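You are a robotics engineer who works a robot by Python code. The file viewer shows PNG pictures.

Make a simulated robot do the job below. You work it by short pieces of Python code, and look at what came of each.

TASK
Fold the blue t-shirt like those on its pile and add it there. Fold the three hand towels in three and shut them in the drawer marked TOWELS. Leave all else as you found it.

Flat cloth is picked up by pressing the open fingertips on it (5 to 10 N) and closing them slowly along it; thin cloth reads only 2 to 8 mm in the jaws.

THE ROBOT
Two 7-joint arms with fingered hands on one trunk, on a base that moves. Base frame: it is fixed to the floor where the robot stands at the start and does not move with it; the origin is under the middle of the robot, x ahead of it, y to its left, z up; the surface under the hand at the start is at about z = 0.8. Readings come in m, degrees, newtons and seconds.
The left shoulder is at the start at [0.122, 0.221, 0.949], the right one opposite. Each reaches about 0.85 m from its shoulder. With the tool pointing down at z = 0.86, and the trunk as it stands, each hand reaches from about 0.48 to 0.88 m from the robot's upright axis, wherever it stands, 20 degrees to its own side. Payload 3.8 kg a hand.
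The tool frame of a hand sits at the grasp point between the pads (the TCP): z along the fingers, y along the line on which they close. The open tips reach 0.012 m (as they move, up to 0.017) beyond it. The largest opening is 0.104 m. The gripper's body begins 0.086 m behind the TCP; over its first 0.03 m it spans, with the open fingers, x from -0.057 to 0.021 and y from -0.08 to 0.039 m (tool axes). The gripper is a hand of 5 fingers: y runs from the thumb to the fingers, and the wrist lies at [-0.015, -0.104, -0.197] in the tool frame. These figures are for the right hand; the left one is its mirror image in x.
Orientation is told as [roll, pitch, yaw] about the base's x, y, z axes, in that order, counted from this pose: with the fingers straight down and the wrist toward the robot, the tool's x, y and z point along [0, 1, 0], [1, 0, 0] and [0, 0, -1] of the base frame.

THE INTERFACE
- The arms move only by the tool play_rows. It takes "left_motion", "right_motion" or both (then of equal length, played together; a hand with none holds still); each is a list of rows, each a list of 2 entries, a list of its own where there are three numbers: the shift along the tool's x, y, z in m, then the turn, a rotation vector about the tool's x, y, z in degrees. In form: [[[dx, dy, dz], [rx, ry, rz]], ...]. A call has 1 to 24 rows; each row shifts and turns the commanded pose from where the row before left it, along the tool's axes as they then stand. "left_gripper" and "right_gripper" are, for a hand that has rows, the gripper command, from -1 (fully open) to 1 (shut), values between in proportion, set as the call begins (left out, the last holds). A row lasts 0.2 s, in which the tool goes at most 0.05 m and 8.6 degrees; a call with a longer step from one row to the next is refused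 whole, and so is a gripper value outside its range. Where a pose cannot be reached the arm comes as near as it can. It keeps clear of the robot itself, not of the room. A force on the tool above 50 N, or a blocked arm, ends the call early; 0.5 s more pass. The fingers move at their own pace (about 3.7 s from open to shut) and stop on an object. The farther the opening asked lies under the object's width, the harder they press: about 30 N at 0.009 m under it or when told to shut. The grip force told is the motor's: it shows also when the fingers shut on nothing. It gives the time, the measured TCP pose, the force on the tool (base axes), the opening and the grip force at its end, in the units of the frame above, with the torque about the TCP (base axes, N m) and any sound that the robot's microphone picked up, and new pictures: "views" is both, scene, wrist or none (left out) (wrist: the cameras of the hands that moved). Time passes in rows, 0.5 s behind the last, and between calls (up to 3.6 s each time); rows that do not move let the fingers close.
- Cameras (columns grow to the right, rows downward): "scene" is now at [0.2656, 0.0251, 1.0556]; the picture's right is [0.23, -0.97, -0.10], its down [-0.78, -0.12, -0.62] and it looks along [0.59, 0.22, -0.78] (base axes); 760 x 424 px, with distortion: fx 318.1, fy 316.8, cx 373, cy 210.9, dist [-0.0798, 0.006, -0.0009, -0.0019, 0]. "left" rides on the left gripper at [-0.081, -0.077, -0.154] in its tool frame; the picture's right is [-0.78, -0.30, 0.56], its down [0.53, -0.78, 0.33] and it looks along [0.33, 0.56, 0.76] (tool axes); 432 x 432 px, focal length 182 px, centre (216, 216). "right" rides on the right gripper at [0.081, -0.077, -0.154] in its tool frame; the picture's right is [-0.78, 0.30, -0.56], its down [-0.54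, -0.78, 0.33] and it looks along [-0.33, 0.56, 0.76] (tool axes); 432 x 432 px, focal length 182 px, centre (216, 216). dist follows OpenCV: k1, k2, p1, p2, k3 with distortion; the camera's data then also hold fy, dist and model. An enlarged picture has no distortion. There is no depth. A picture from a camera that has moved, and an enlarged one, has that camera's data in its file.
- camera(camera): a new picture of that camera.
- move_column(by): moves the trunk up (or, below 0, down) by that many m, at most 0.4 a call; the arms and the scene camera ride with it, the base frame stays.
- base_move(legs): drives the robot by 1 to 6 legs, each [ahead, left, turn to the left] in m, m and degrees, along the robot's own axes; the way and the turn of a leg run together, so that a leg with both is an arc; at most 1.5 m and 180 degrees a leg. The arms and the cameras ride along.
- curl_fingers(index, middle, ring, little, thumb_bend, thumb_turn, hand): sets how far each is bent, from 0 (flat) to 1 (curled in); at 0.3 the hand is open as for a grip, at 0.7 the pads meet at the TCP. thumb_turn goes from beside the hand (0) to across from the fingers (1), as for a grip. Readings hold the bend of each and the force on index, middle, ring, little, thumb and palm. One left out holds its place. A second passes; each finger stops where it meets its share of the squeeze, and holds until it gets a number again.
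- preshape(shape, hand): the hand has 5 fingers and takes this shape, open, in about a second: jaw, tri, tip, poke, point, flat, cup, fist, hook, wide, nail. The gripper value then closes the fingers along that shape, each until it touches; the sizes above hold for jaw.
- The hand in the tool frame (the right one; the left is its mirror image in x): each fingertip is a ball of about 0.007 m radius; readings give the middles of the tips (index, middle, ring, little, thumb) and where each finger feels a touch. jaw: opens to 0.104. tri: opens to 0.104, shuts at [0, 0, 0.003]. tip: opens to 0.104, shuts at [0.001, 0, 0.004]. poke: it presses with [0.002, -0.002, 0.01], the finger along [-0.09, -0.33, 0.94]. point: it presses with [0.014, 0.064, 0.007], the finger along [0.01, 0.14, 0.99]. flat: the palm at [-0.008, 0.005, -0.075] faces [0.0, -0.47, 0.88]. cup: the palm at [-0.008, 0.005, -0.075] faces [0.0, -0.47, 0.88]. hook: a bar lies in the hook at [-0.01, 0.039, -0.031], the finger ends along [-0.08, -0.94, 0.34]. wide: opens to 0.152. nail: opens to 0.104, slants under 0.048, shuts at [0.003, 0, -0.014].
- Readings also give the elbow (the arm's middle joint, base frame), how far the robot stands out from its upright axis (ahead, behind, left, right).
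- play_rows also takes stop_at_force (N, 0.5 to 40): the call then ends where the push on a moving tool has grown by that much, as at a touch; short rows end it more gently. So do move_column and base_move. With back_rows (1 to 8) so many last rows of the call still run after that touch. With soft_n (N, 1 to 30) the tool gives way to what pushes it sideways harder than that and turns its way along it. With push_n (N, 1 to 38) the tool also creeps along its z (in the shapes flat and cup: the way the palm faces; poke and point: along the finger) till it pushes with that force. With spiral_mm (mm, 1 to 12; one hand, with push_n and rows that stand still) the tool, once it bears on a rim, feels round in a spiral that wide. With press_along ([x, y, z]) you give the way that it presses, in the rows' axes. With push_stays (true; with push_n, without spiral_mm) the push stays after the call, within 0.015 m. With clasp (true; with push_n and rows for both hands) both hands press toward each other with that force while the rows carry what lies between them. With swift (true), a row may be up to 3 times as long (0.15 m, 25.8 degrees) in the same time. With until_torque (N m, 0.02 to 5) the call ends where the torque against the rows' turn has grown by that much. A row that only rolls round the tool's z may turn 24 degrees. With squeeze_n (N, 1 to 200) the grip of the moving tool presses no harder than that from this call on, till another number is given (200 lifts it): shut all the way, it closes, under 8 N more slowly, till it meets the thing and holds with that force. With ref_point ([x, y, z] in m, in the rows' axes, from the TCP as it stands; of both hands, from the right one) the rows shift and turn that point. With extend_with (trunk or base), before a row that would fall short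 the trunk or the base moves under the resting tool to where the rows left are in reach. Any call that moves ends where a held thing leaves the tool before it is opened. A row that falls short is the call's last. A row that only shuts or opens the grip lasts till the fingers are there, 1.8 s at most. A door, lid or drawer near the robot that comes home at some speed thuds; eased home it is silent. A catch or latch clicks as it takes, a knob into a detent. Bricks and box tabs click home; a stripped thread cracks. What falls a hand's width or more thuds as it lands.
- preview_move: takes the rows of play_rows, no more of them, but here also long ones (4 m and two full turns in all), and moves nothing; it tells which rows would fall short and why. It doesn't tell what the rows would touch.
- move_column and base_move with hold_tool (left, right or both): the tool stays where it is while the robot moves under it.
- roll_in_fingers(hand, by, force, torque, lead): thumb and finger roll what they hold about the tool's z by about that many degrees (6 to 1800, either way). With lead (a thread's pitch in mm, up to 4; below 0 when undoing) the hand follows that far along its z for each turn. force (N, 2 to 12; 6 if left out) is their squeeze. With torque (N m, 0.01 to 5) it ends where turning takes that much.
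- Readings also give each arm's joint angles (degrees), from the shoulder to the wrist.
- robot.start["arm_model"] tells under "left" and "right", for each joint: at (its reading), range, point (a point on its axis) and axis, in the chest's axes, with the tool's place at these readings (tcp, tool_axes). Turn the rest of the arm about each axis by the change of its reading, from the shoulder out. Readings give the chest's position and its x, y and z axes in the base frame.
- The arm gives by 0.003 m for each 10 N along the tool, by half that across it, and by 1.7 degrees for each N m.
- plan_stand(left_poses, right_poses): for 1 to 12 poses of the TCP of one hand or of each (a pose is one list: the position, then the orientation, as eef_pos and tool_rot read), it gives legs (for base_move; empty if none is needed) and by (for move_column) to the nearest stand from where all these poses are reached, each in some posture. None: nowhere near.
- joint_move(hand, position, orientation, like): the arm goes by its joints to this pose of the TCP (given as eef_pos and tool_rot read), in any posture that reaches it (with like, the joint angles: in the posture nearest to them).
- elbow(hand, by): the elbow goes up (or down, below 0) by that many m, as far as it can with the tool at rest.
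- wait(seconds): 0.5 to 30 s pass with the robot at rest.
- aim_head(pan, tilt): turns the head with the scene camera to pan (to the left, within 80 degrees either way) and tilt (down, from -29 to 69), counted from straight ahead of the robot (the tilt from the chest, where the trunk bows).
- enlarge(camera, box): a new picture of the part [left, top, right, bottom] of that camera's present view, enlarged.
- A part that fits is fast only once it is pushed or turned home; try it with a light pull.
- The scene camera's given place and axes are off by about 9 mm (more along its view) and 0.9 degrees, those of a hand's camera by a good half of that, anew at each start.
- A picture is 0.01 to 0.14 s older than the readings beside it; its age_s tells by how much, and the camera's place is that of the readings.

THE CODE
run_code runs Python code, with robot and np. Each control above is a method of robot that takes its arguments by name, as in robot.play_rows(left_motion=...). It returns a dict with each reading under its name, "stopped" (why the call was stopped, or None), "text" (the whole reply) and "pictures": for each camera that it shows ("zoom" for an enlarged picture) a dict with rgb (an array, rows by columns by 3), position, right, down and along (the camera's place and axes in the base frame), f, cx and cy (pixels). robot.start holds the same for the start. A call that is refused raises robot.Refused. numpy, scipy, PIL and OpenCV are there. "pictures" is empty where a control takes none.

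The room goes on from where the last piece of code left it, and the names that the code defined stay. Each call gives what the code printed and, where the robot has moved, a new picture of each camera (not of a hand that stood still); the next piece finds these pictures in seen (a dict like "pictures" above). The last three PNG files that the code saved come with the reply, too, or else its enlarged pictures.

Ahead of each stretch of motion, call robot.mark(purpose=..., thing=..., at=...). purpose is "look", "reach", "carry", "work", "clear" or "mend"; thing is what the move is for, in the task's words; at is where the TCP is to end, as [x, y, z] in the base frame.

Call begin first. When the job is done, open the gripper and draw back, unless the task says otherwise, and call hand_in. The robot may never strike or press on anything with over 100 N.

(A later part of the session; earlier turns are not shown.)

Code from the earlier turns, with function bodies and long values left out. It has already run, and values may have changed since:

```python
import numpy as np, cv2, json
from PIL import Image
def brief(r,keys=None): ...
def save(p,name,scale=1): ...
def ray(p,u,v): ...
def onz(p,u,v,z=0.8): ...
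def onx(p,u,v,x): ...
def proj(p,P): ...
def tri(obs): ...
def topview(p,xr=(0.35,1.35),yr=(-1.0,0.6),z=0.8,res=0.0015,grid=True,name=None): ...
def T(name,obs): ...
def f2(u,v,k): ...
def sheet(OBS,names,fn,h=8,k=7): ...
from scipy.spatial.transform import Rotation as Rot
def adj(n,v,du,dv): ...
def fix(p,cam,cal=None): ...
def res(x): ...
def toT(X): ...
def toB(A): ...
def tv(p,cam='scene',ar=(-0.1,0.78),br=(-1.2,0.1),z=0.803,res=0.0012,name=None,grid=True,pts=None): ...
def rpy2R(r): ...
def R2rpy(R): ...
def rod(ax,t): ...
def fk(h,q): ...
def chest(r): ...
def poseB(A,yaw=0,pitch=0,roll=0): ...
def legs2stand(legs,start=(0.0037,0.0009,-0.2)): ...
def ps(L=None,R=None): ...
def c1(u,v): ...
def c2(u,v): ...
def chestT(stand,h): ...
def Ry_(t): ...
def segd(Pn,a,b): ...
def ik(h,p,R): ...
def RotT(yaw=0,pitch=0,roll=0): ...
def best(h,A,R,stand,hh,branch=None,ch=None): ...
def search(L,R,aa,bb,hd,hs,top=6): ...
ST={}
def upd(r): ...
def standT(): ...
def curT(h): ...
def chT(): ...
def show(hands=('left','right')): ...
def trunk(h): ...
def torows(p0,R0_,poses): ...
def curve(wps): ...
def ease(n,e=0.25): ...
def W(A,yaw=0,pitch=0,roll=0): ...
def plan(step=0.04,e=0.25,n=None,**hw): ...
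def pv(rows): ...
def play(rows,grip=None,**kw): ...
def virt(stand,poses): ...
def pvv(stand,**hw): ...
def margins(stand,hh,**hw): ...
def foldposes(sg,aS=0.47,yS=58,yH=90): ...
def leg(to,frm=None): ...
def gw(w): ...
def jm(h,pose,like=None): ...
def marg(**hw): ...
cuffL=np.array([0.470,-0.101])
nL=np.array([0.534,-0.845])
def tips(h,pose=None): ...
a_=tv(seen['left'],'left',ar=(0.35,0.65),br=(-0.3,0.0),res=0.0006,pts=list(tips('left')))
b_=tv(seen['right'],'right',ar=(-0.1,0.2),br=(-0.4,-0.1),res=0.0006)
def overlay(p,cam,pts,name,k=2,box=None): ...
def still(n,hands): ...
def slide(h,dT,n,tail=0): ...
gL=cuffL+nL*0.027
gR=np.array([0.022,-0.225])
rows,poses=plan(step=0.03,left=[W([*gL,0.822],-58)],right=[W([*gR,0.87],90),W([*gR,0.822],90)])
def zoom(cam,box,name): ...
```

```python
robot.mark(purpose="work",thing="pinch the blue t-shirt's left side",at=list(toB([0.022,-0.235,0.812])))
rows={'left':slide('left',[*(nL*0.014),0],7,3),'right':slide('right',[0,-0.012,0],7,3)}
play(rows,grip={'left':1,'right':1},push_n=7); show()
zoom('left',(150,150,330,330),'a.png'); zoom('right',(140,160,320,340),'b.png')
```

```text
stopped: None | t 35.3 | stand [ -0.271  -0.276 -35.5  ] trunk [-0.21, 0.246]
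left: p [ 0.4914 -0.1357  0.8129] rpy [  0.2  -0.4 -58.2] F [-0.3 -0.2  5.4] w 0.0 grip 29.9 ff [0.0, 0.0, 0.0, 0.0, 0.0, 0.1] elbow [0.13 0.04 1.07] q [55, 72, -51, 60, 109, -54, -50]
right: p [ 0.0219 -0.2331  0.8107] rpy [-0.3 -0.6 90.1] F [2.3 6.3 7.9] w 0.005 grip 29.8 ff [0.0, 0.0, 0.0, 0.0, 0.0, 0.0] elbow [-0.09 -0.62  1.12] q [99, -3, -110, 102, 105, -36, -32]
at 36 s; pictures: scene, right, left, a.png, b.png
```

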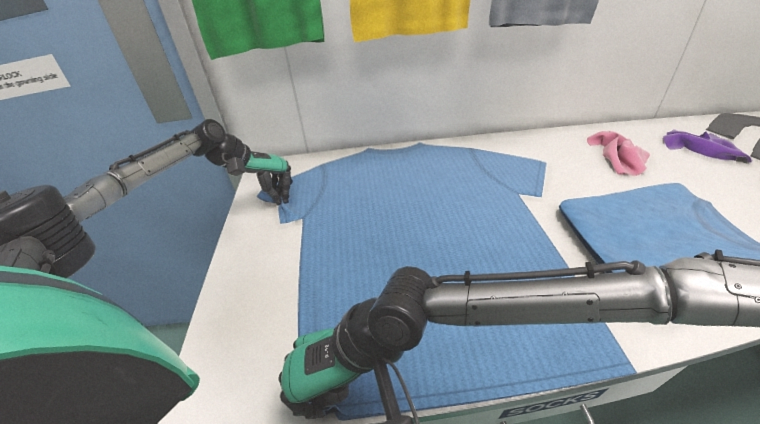

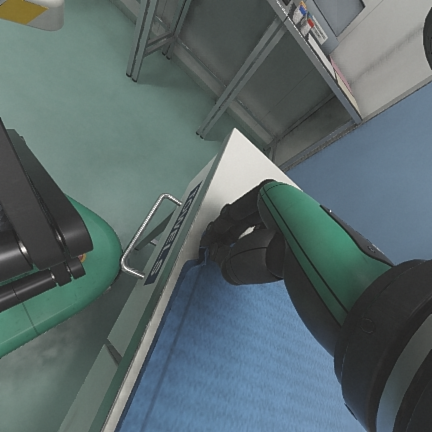

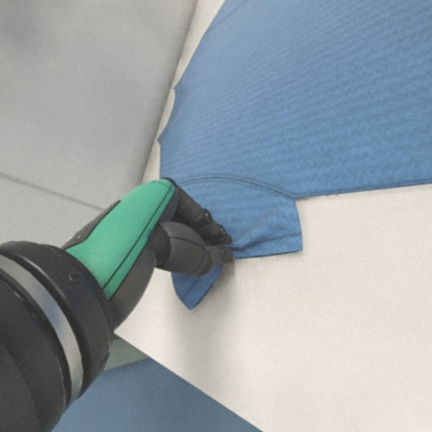

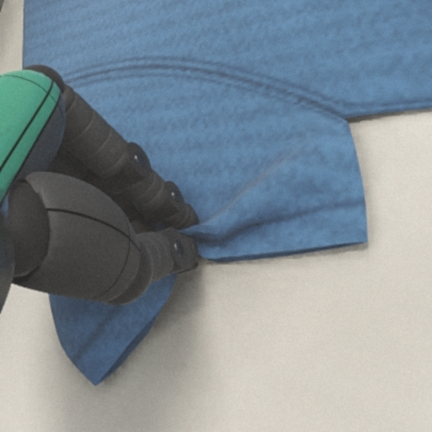

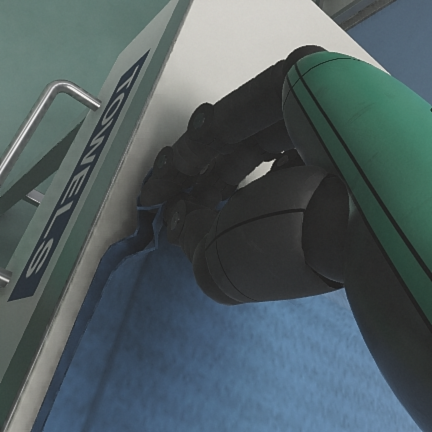

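```python
def arc(p0,bf,b1,z1,H,th,a1=None):
    "points on a fold arc about line b=bf from p0 to b1; th in degrees 0..180"
    out=[]
    for t in th:
        c=np.cos(np.radians(t)); b=bf+(p0[1]-bf)*c if c>=0 else bf+(b1-bf)*(-c)
        f=t/180; out.append(np.array([p0[0]+((a1 if a1 is not None else p0[0])-p0[0])*min(1,2*f),b,p0[2]+(z1-p0[2])*f+H*np.sin(np.radians(t))]))
    return out
def rowsP(**hp): return {h:torows(*curT(h),ps_) for h,ps_ in hp.items()}
pL0=curT('left')[0]; pR0=curT('right')[0]
th=[4,10,18,27,37,48,59,70,80,87]
Lp=[W(p,-58-10*t/180) for p,t in zip(arc(pL0,-0.302,-0.456,0.826,0.145,th,0.497),th)]
Rp=[W(p,90) for p in arc(pR0,-0.309,-0.364,0.824,0.055,th,0.020)]
rows=rowsP(left=Lp,right=Rp); print(pv(rows)['text'][:100])
robot.mark(purpose="work",thing="fold the blue t-shirt's left side in",at=list(toB([0.497,-0.456,0.826])))
play(rows); show()
```

```text
every row is in reach
left fingertips at the last pose, as now bent (base frame): [[0.931, -0.007, 0
STOPPED stopped in row 7 (right hand): the held thing left the tool; the commanded pose is now the measured one
stopped: stopped in row 7 (right hand): the held thing left the tool; the commanded pose is now the measured one | t 38.9 | stand [ -0.271  -0.276 -35.5  ] trunk [-0.21, 0.247]
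left: p [ 0.4951 -0.2121  0.9343] rpy [  0.    0.1 -61.2] F [-0.5 -0.1 -0.3] w 0.0 grip 29.4 ff [0.0, 0.0, 0.0, 0.0, 0.0, 0.0] elbow [0.16 0.01 1.09] q [72, 67, -49, 64, 95, -69, -36]
right: p [ 0.0201 -0.2703  0.8574] rpy [ 0.4  0.6 90. ] F [0.2 0.1 0.2] w 0.0 grip 24.3 ff [0.0, 0.0, 0.1, 0.0, 0.0, 0.1] elbow [-0.12 -0.66  1.13] q [100, 6, -103, 108, 106, -45, -32]
at 39 s; pictures: scene, right, left
```

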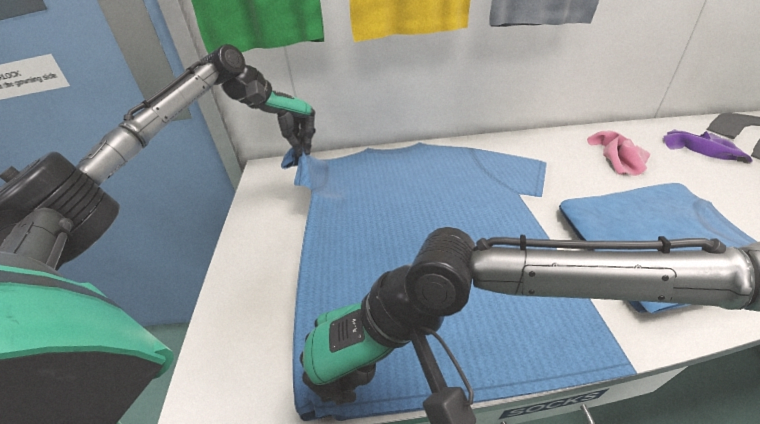

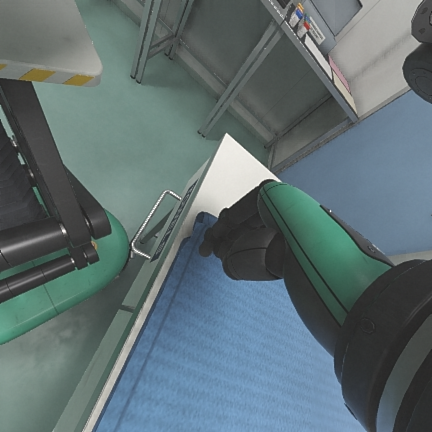

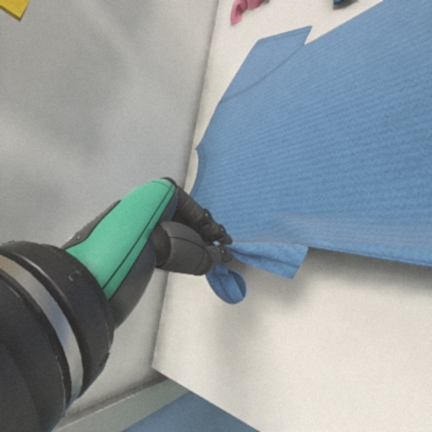

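```python
print(ST['right_fingertips'],ST['left_fingertips'])
zoom('right',(150,180,270,300),'a.png'); zoom('scene',(250,330,420,424),'b.png'); zoom('scene',(240,120,400,210),'c.png')
```

```text
[[0.0061, -0.0028, 0.0005], [-0.013, 0.0059, 0.0037], [-0.0282, 0.0021, 0.0004], [-0.0431, 0.0047, -0.0131], [-0.0012, 0.0121, -0.0055]] [[-0.0061, 0.0045, 0.005], [0.0118, 0.0003, 0.0032], [0.0272, 0.0002, 0.0017], [0.0429, 0.002, -0.0121], [0.0005, -0.009, 0.0039]]
at 44 s; pictures: a.png, b.png, c.png
```

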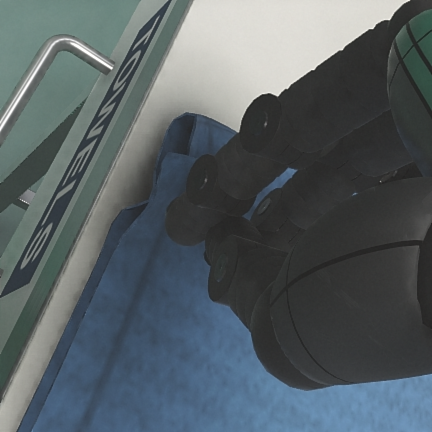

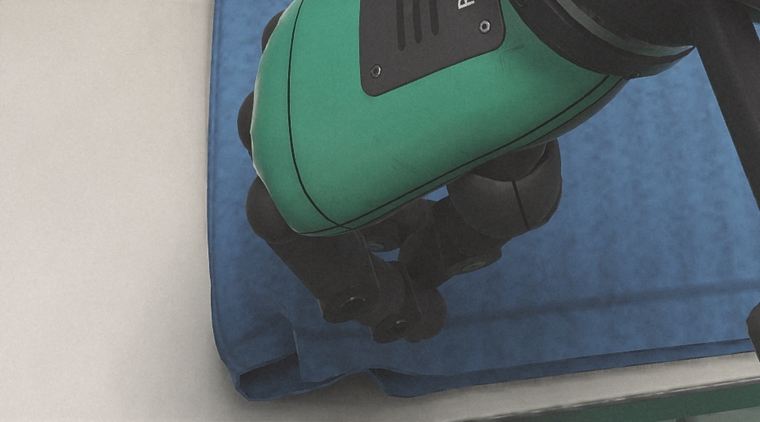

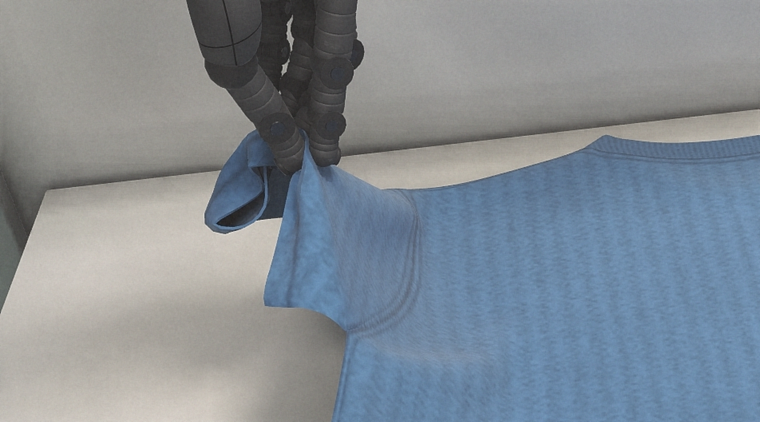

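```python
r=robot.camera(camera='right'); pr=r['pictures']['right']
r=robot.camera(camera='scene'); psn=r['pictures']['scene']
a_=tv(pr,'right',ar=(-0.05,0.25),br=(-0.4,-0.1),res=0.0006)
b_=tv(psn,'scene',ar=(-0.05,0.25),br=(-0.4,-0.1),res=0.0006)
Image.fromarray(np.hstack([a_[:500,:500],b_[:500,:500]])).save('a.png')
tv(psn,name='b.png',br=(-0.9,0.1),res=0.001)
for yw in(90,60,30,0,-30,-45,-60,-90):
    print(yw,end=' '); marg(right=[W([0.03,-0.22,0.81],yw),W([0.03,-0.3,0.87],yw),W([0.03,-0.37,0.82],yw)])
```

```text
90 right [(20, 0.45), (23, 0.41), (41, 0.42)]
60 right [(10, 0.4), (6, 0.36), (21, 0.36)]
30 right [(16, 0.38), (5, 0.33), (12, 0.33)]
0 right [(7, 0.4), (4, 0.33), (17, 0.32)]
-30 right [(2, 0.44), (7, 0.37), (11, 0.35)]
-45 right [(-3, 0.46), (7, 0.4), (15, 0.37)]
-60 right [(-8, 0.49), (3, 0.42), (14, 0.39)]
-90 right [(-14, 0.54), (-2, 0.48), (3, 0.45)]
at 45 s; pictures: a.png, b.png
```

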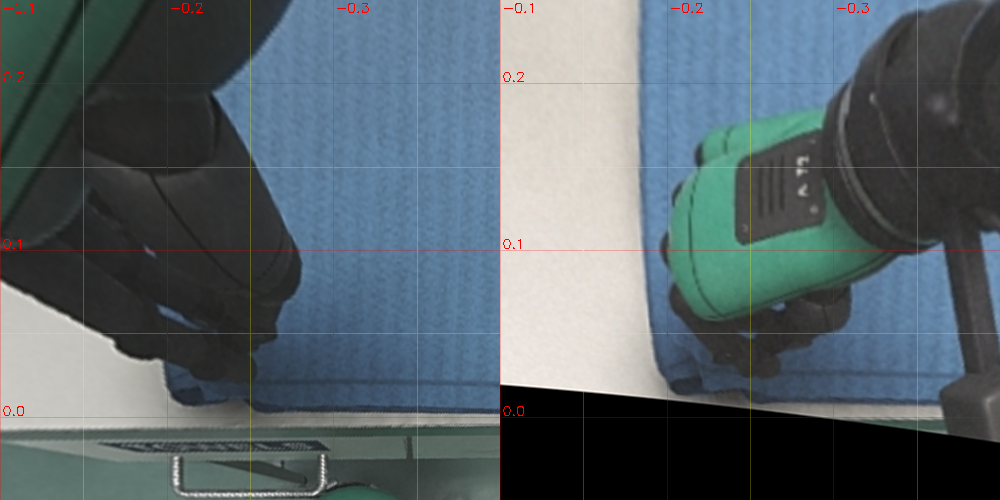

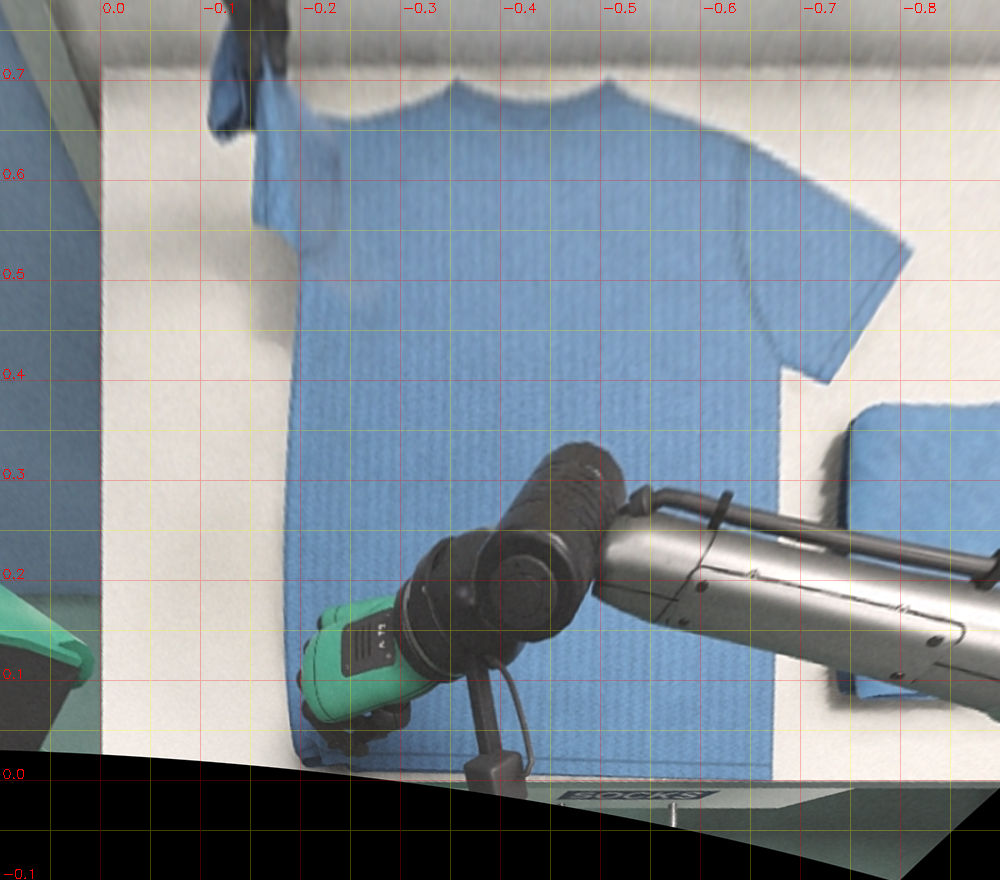

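```python
gR=np.array([0.030,-0.229])
robot.mark(purpose="mend",thing="the blue t-shirt's left hem corner",at=list(toB([*gR,0.812])))
rows,poses=plan(step=0.008,n=9,right=[W([0.026,-0.240,0.845],90,1.5),W([*gR,0.827],90,2.5),W([*gR,0.817],90,2.5)])
print(len(rows['right']))
play(rows,grip={'right':gw(0.048)},squeeze_n=12); show(['right']); print(ST['right_fingertips'])
play(still(6,['right']),push_n=5); show(['right']); print(ST['right_fingertips'])
zoom('right',(140,160,320,340),'b.png')
```

```text
9
stopped: None | t 47.1 | stand [ -0.271  -0.276 -35.5  ] trunk [-0.21, 0.247]
right: p [ 0.0304 -0.2289  0.8167] rpy [ 0.   2.5 90.1] F [ 0.1 -0.  -0.1] w 0.0467 grip 0.1 ff [0.0, 0.0, 0.0, 0.0, 0.0, 0.0] elbow [-0.09 -0.62  1.08] q [91, -3, -103, 100, 96, -48, -28]
[[0.0061, 0.0307, 0.0034], [-0.0113, 0.031, 0.004], [-0.0284, 0.0323, -0.0001], [-0.0427, 0.0331, -0.0121], [0.0007, -0.0319, 0.0023]]
stopped: None | t 48.9 | stand [ -0.271  -0.276 -35.5  ] trunk [-0.21, 0.247]
right: p [ 0.0301 -0.2286  0.8124] rpy [-0.1  2.2 90.1] F [-0.2  0.2  3.1] w 0.0476 grip 0.0 ff [0.0, 0.0, 0.0, 0.0, 0.1, 0.0] elbow [-0.1  -0.62  1.08] q [91, -3, -103, 99, 95, -47, -28]
[[0.0061, 0.0307, 0.0034], [-0.0117, 0.031, 0.0032], [-0.0284, 0.0323, -0.0001], [-0.0427, 0.0331, -0.0121], [0.0007, -0.0319, 0.0023]]
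at 49 s; pictures: scene, right, b.png
```

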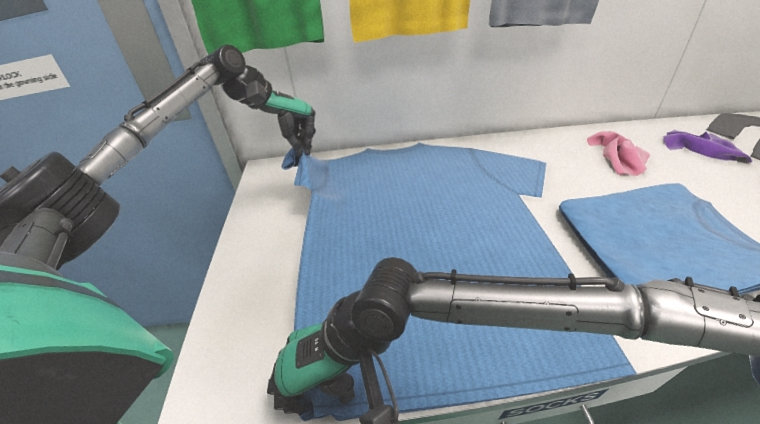

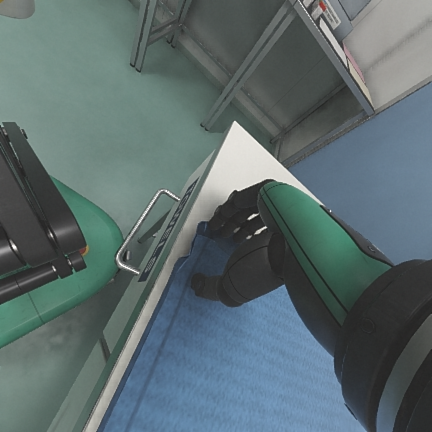

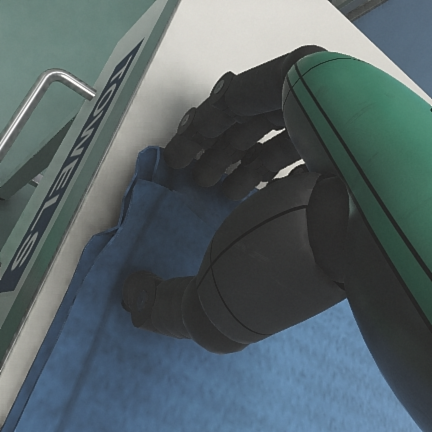

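```python
p,R=curT('right')
rows={'right':torows(p,R,[W(p,90,1.5),W(p,90,0.8)])+still(3,['right'])['right']}
play(rows,push_n=5.5); show(['right']); print(ST['right_fingertips'])
play(still(11,['right']),grip={'right':1},push_n=5.5,squeeze_n=12); show(['right']); print(ST['right_fingertips'])
zoom('right',(150,180,270,300),'a.png'); zoom('scene',(250,330,420,424),'b.png')
```

```text
stopped: None | t 50.5 | stand [ -0.271  -0.276 -35.5  ] trunk [-0.21, 0.247]
right: p [ 0.0303 -0.2289  0.8121] rpy [-0.1  0.9 90.1] F [-0.7  0.7  5.2] w 0.0486 grip 0.0 ff [0.0, 0.1, 0.0, 0.0, 0.0, 0.0] elbow [-0.1  -0.62  1.08] q [90, -2, -103, 100, 96, -46, -30]
[[0.0071, 0.031, 0.0023], [-0.0109, 0.0314, 0.0036], [-0.0284, 0.0323, -0.0001], [-0.0427, 0.0331, -0.0121], [0.0002, -0.0317, 0.0024]]
stopped: None | t 55.4 | stand [ -0.271  -0.276 -35.5  ] trunk [-0.21, 0.247]
right: p [ 0.0303 -0.2283  0.8125] rpy [ 0.   0.9 90.1] F [-0.2  1.6  4.7] w 0.005 grip 12.4 ff [0.0, 0.1, 0.0, 0.0, 0.0, 0.1] elbow [-0.1  -0.62  1.08] q [90, -2, -103, 100, 96, -47, -29]
[[0.0063, 0.0095, 0.0046], [-0.0106, 0.0213, 0.004], [-0.0268, 0.0087, -0.0007], [-0.0429, 0.0121, -0.0115], [-0.0022, -0.0042, 0.0031]]
at 55 s; pictures: scene, right, a.png, b.png
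```

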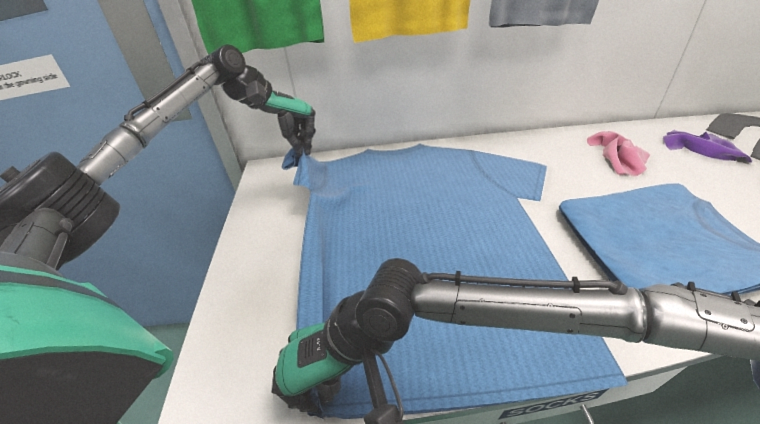

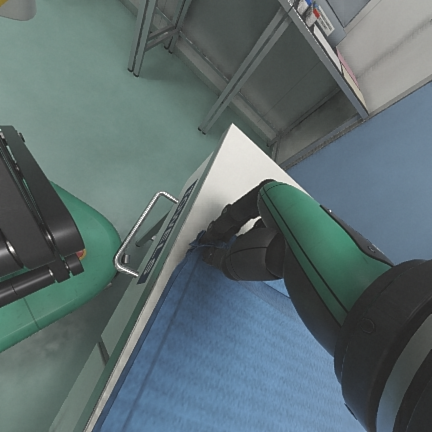

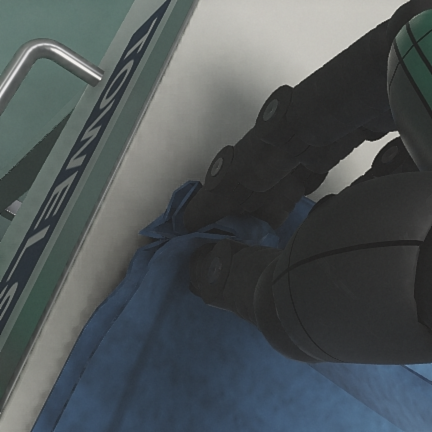

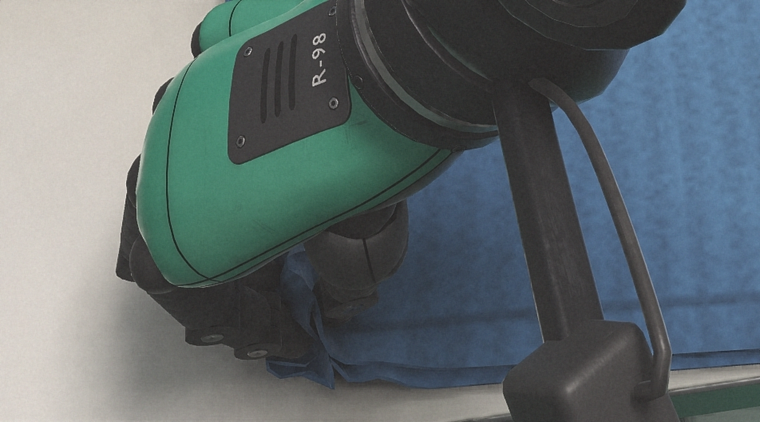

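```python
tv(seen['scene'],name='a.png',br=(-0.9,0.0),res=0.001)
```

```text
at 55 s; pictures: a.png
```

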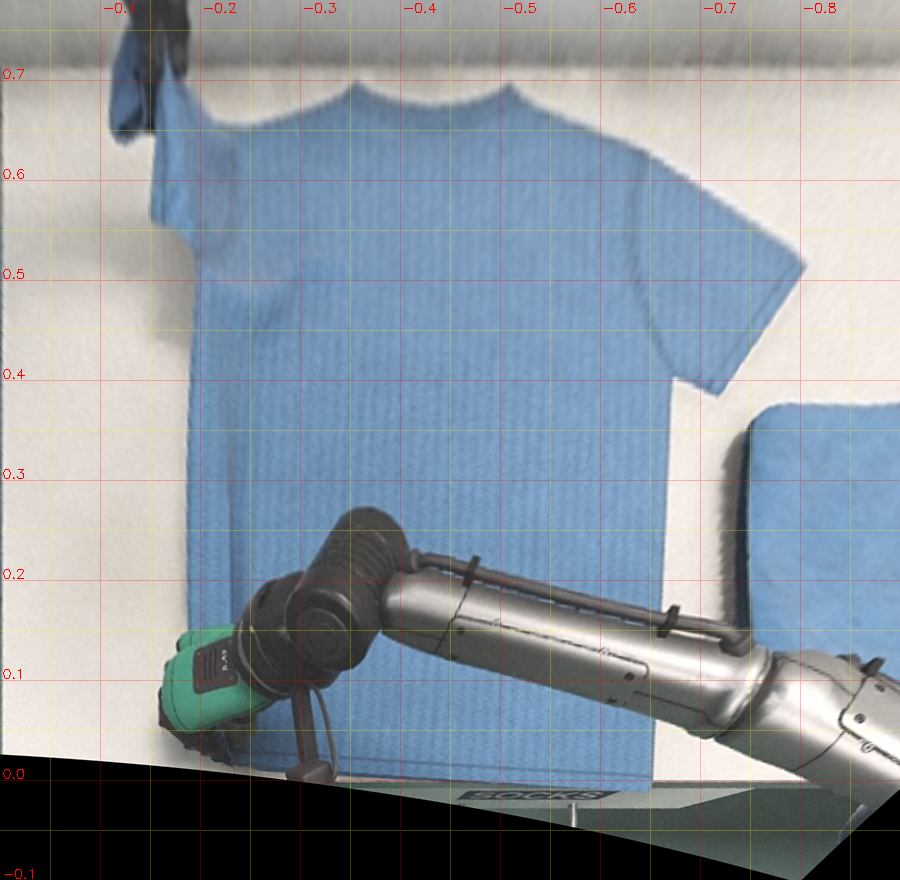

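```python
def WR(A,yaw,ra=0,rb=0,pitch=0):
    "tool down with yaw, then turned about table a-axis by ra and b-axis by rb (deg)"
    return (np.array(A,float),Rot.from_euler('xy',[ra,rb],degrees=True).as_matrix()@RotT(yaw,pitch))
pR0=curT('right')[0]
th=np.array([8,20,35,50,65,80,95,108,120,132,142,150,155])
Rp=[WR(p,90,ra=25*t/155) for p,t in zip(arc(pR0,-0.276,-0.322,0.826,0.05,th,0.028),th)]
thL=np.array([55,57,61,67,75,85,96,108,120,132,142,150,155])
Lp=[WR(p,-61-4*(t-55)/100,ra=15*(t-55)/100,rb=-15*(t-55)/100) for p,t in zip(arc(np.array([0.494,-0.155,0.813]),-0.289,-0.443,0.826,0.143,thL,0.494),thL)]
print(Lp[0][0],Lp[-1][0],Rp[-1][0]); marg(left=Lp[-3:],right=Rp[::4])
rows=rowsP(left=Lp,right=Rp); t=pv(rows)['text']; print(t[:300])
if t.startswith('every'):
    robot.mark(purpose="work",thing="fold the blue t-shirt's left side in",at=list(toB([0.494,-0.443,0.826])))
    play(rows); show(); print(ST['right_fingertips'])
```

```text
[ 0.494  -0.2121  0.9341] [ 0.494  -0.4286  0.8846] [ 0.028  -0.3177  0.8453]
left [(56, 0.56), (52, 0.57), (49, 0.57)]
right [(20, 0.44), (22, 0.42), (35, 0.41), (44, 0.43)]
every row is in reach
left fingertips at the last pose, as now bent (base frame): [[0.953, -0.138, 0.877], [0.965, -0.124, 0.885], [0.975, -0.118, 0.893], [0.986, -0.114, 0.91], [0.95, -0.125, 0.882]]
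right fingertips at the last pose, as now bent (base frame): [[0.467, -0.097, 0.843], [0.482, -0.08
STOPPED stopped in row 13 (right hand): the held thing left the tool; the commanded pose is now the measured one
stopped: stopped in row 13 (right hand): the held thing left the tool; the commanded pose is now the measured one | t 58.6 | stand [ -0.271  -0.276 -35.5  ] trunk [-0.211, 0.246]
left: p [ 0.4933 -0.4286  0.8842] rpy [ 20.1   6.5 -61.7] F [-2.8  2.2  0.5] w 0.0 grip 30.0 ff [0.1, 0.1, 0.0, 0.0, 0.0, 0.0] elbow [ 0.19 -0.14  1.07] q [81, 37, -64, 59, 58, -62, -14]
right: p [ 0.0269 -0.3188  0.8429] rpy [  0.  -24.7  89.6] F [-0.3 -0.4 -0.7] w 0.0007 grip 0.0 ff [0.1, 0.0, 0.1, 0.0, 0.1, 0.0] elbow [-0.21 -0.71  1.  ] q [71, 25, -87, 105, 117, -50, -67]
[[0.0063, 0.0044, 0.0034], [-0.0105, 0.018, 0.0029], [-0.0272, 0.0078, -0.001], [-0.0435, 0.0087, -0.0129], [-0.0035, 0.0061, -0.0003]]
at 59 s; pictures: scene, right, left
```

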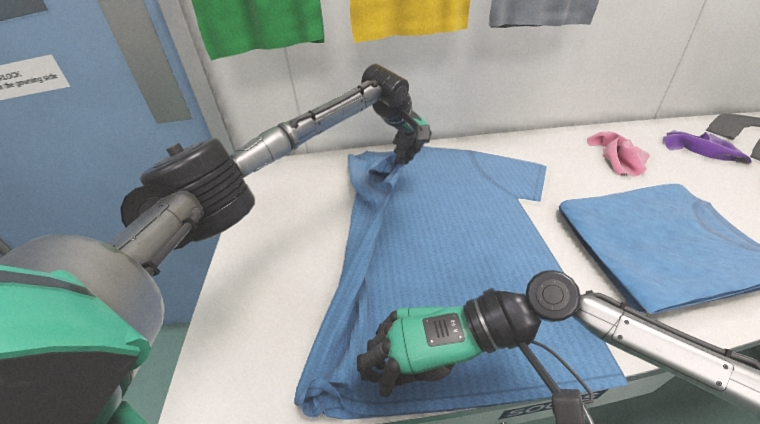

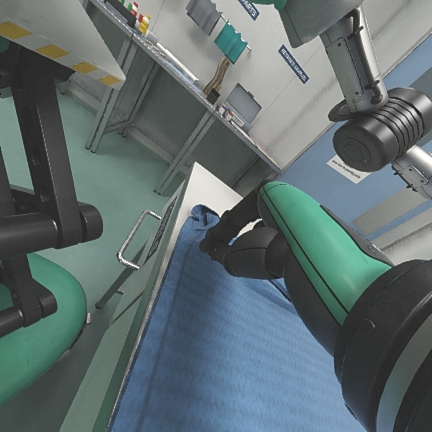

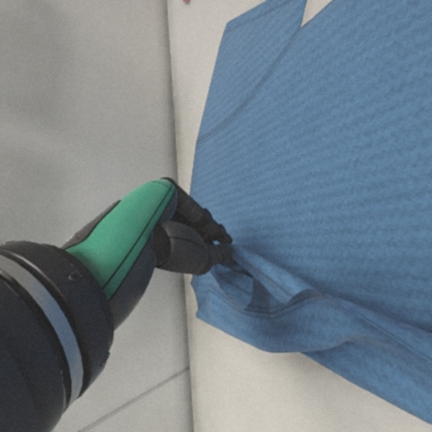

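```python
r=upd(robot.wait(seconds=0.5)); show(); print(ST['right_fingertips'],ST['right_bend'],ST['left_bend'])
zoom('scene',(270,300,470,424),'a.png'); zoom('scene',(300,120,500,240),'b.png')
psn=robot.camera(camera='scene')['pictures']['scene']
tv(psn,name='c.png',br=(-0.9,0.0),res=0.001)
```

```text
stopped: None | t 59.2 | stand [ -0.271  -0.276 -35.5  ] trunk [-0.211, 0.246]
left: p [ 0.4933 -0.4287  0.8841] rpy [ 20.2   6.5 -61.7] F [-3.2  2.1  0.5] w 0.0 grip 29.5 ff [0.0, 0.1, 0.0, 0.0, 0.0, 0.1] elbow [ 0.19 -0.14  1.07] q [81, 37, -64, 59, 58, -62, -14]
right: p [ 0.0268 -0.3187  0.8429] rpy [ -0.  -24.7  89.7] F [-0.4 -0.3 -0.7] w 0.0 grip 0.2 ff [0.1, 0.1, 0.0, 0.1, 0.0, 0.1] elbow [-0.21 -0.71  1.  ] q [71, 25, -87, 105, 117, -50, -67]
[[0.0065, 0.0023, 0.0043], [-0.0113, 0.0104, 0.0057], [-0.027, 0.0049, 0.0001], [-0.0428, 0.0057, -0.0118], [-0.0045, -0.0006, 0.0001]] [0.71, 0.66, 0.71, 0.71, 0.7, 1.0] [0.68, 0.71, 0.72, 0.72, 0.7, 1.0]
at 59 s; pictures: scene, a.png, b.png, c.png
```

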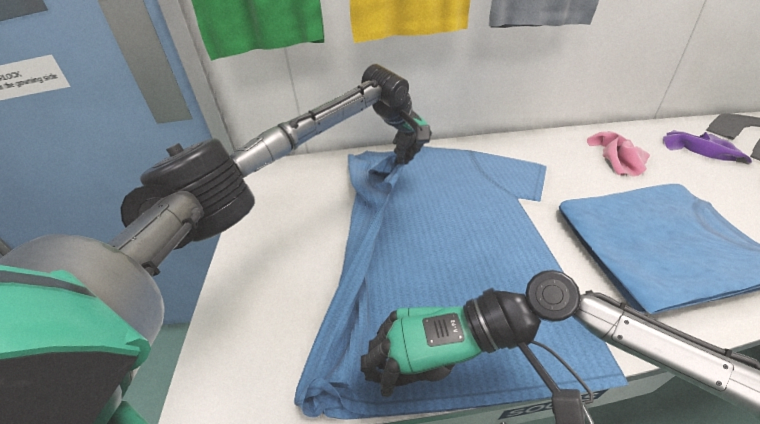

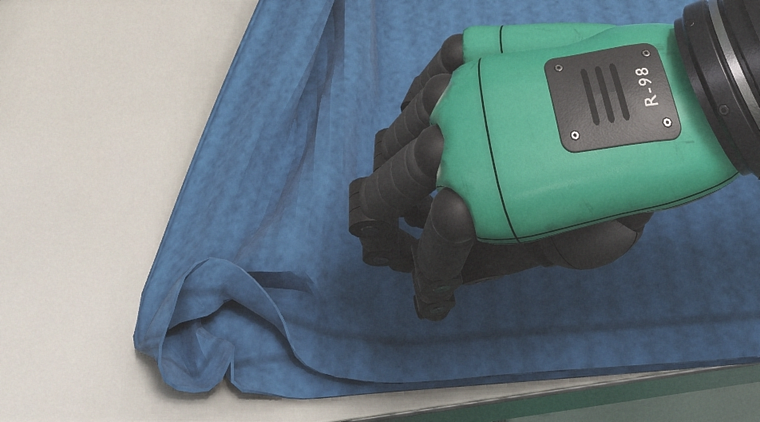

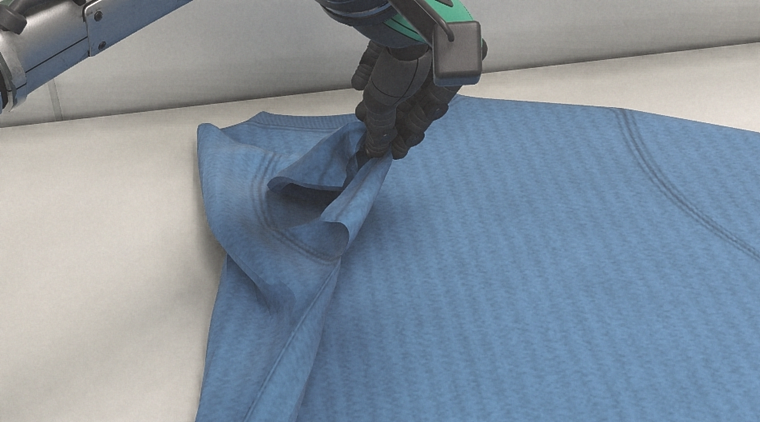

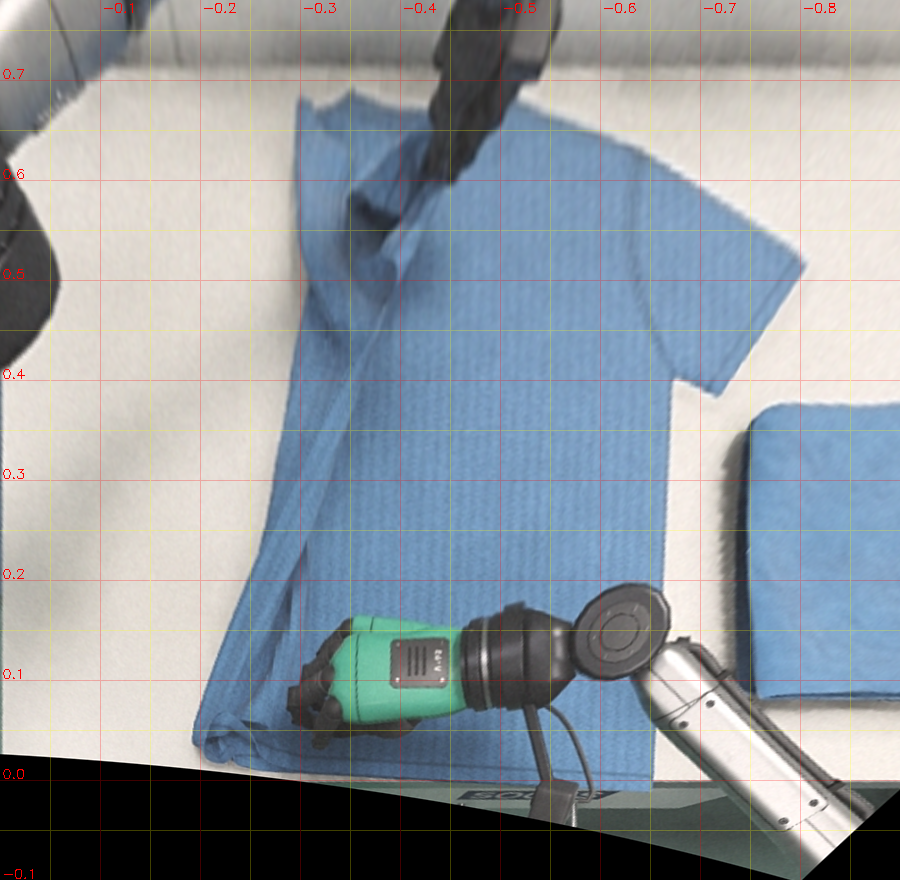

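```python
zA=zoom('scene',(285,345,395,424),'a.png'); zB=zoom('right',(175,185,255,265),'b.png'); zC=zoom('scene',(290,200,420,400),'c.png')
```

```text
at 59 s; pictures: a.png, b.png, c.png
```

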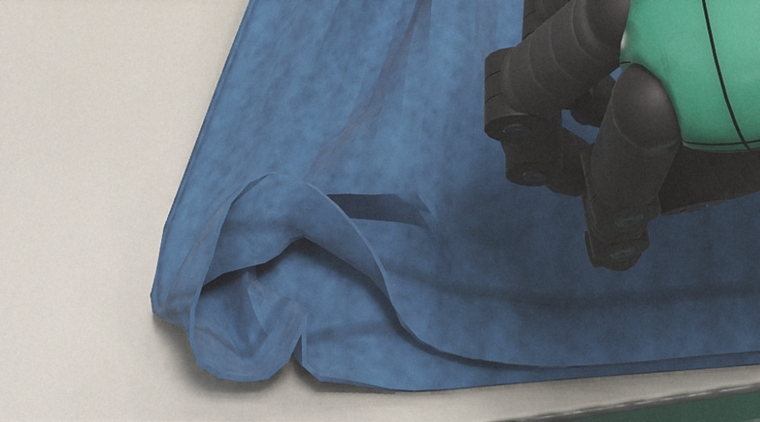

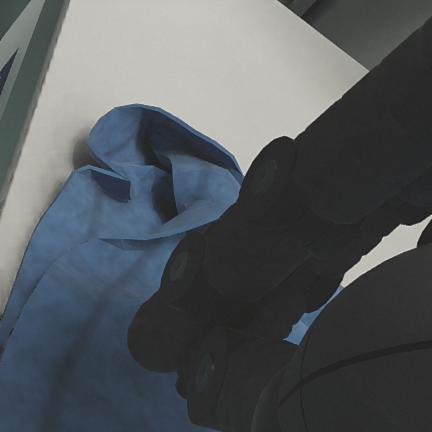

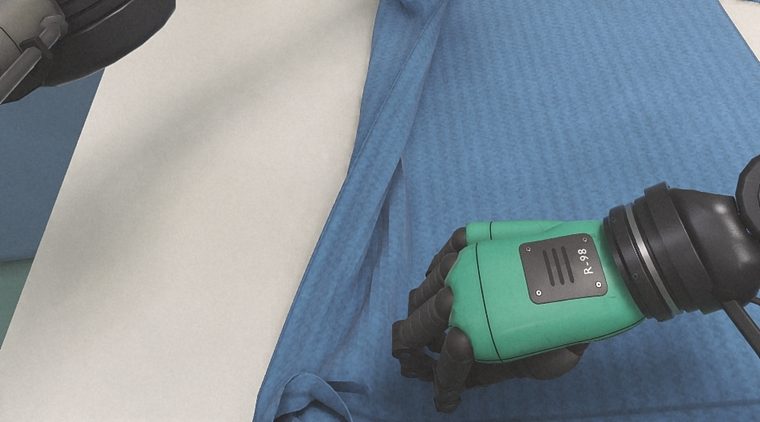

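```python
gR=np.array([0.052,-0.222])
robot.mark(purpose="mend",thing="the blue t-shirt's left hem corner",at=list(toB([*gR,0.812])))
rows,poses=plan(step=0.02,right=[WR([0.04,-0.27,0.865],84,10),W([*gR,0.845],76,0.5),W([*gR,0.8165],76,0.5)])
t=pv(rows)['text']; print(len(rows['right']),t[:60])
play(rows,grip={'right':gw(0.028)},squeeze_n=200); show(['right']); print(ST['right_fingertips'])
zoom('right',(150,180,270,300),'a.png'); zoom('scene',(250,330,420,424),'b.png')
```

```text
10 every row is in reach
right fingertips at the last pose, as 
stopped: None | t 61.9 | stand [ -0.271  -0.276 -35.5  ] trunk [-0.211, 0.246]
right: p [ 0.0517 -0.2222  0.8168] rpy [ 0.2  0.2 76. ] F [0.3 0.  0.1] w 0.0286 grip 0.1 ff [0.0, 0.1, 0.1, 0.0, 0.0, 0.0] elbow [-0.1  -0.62  1.06] q [86, -2, -100, 100, 81, -47, -10]
[[0.0063, 0.0209, 0.0041], [-0.0107, 0.0201, 0.0035], [-0.0275, 0.0227, -0.0002], [-0.0419, 0.023, -0.0119], [0.0, -0.0216, 0.0034]]
at 62 s; pictures: scene, right, a.png, b.png
```

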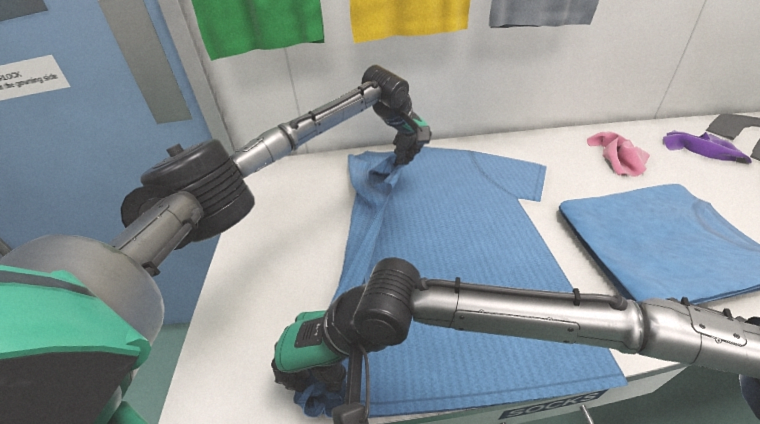

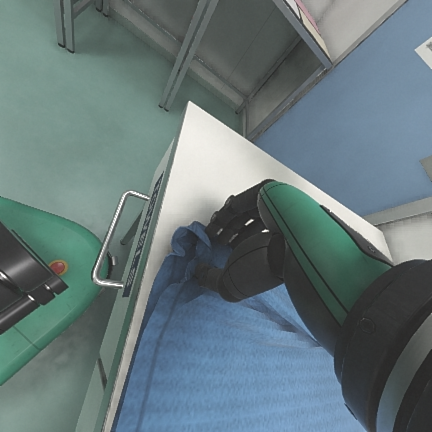

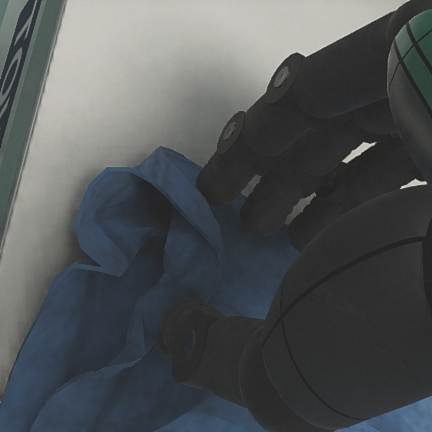

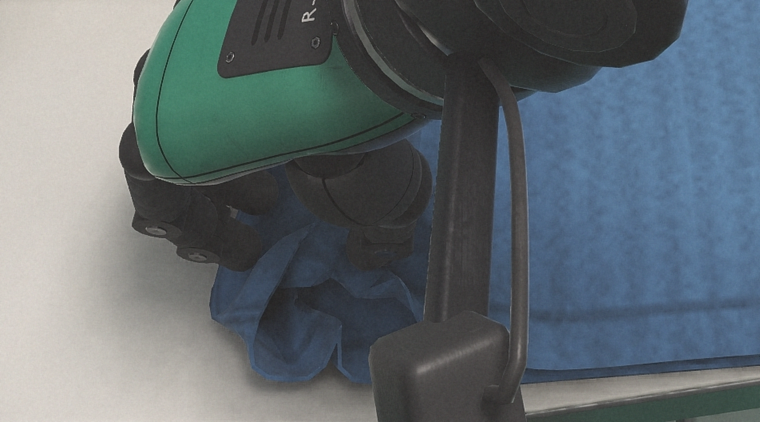

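```python
play({'right':slide('right',[0,0,-0.003],2,3)},push_n=3); show(['right'])
play(still(8,['right']),grip={'right':1},push_n=3); show(['right']); print(ST['right_fingertips'])
zoom('right',(150,180,270,300),'a.png'); zoom('scene',(250,330,420,424),'b.png')
```

```text
stopped: None | t 63.4 | stand [ -0.271  -0.276 -35.5  ] trunk [-0.211, 0.246]
right: p [ 0.0521 -0.2219  0.8133] rpy [ 0.1  0.3 76. ] F [ 0.  -0.4  4.7] w 0.0265 grip 0.1 ff [0.1, 0.0, 0.0, 0.1, 0.0, 0.1] elbow [-0.1  -0.62  1.06] q [86, -2, -100, 100, 81, -47, -10]
stopped: None | t 66.5 | stand [ -0.271  -0.276 -35.5  ] trunk [-0.211, 0.246]
right: p [ 0.0526 -0.2213  0.8154] rpy [ 0.   0.5 76. ] F [0.5 1.8 3. ] w 0.0 grip 30.0 ff [0.0, 0.0, 0.0, 0.0, 0.0, 0.1] elbow [-0.1  -0.62  1.06] q [86, -2, -100, 100, 81, -47, -10]
[[0.0068, 0.006, 0.0049], [-0.0132, 0.0061, 0.0046], [-0.027, 0.0009, 0.0003], [-0.0428, 0.0006, -0.0133], [-0.0011, -0.0076, 0.0039]]
at 67 s; pictures: scene, right, a.png, b.png
```

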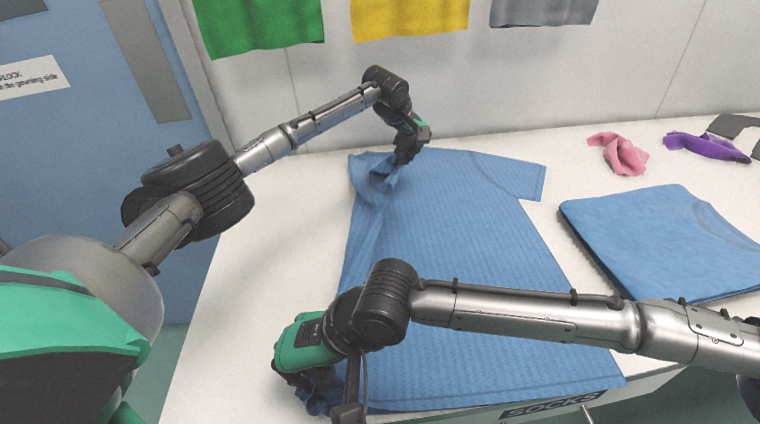

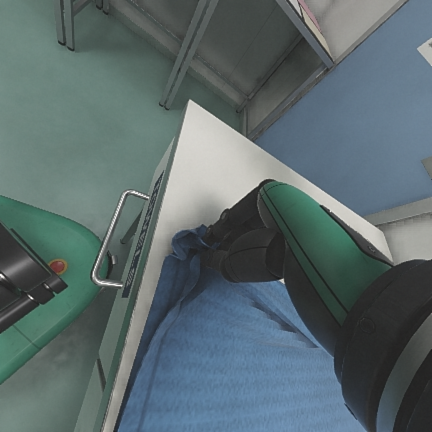

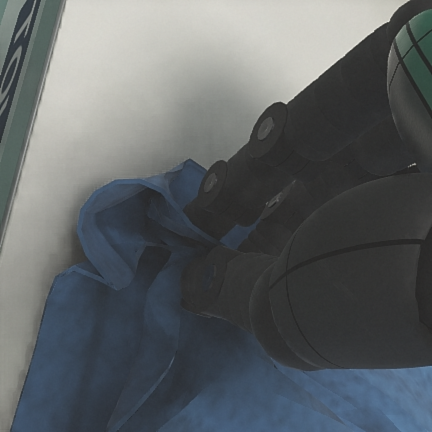

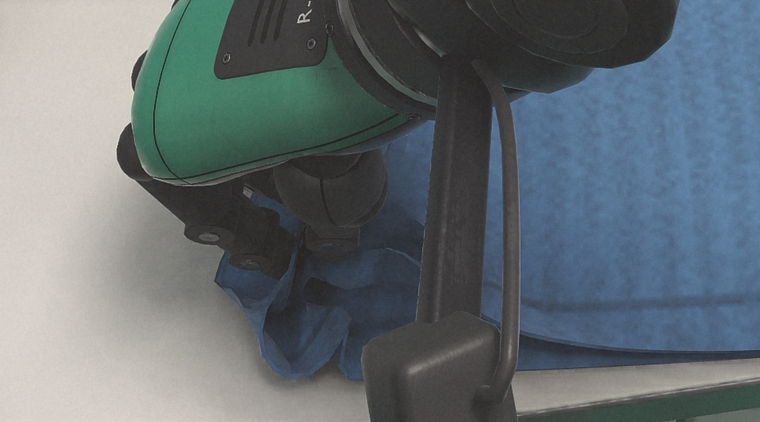

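```python
robot.mark(purpose="work",thing="fold the blue t-shirt's left side in",at=list(toB([0.035,-0.33,0.83])))
rows,poses=plan(step=0.012,right=[W([0.047,-0.228,0.845],80),WR([0.038,-0.268,0.88],86,8)])
play(rows); show(['right']); print(ST['right_fingertips'])
zoom('right',(130,160,290,320),'a.png'); zoom('scene',(250,300,470,424),'b.png')
```

```text
stopped: None | t 68.6 | stand [ -0.271  -0.276 -35.5  ] trunk [-0.211, 0.245]
right: p [ 0.0375 -0.2688  0.8785] rpy [ 0.4 -8.  85.8] F [ 0.   0.  -0.3] w 0.0 grip 3.2 ff [0.0, 0.1, 0.0, 0.1, 0.0, 0.0] elbow [-0.14 -0.67  1.06] q [84, 11, -90, 108, 98, -52, -33]
[[0.0079, 0.0009, 0.0013], [-0.0116, 0.0, 0.0021], [-0.0266, 0.0029, -0.0004], [-0.0428, 0.0061, -0.0125], [-0.001, 0.0129, -0.0025]]
at 69 s; pictures: scene, right, a.png, b.png
```

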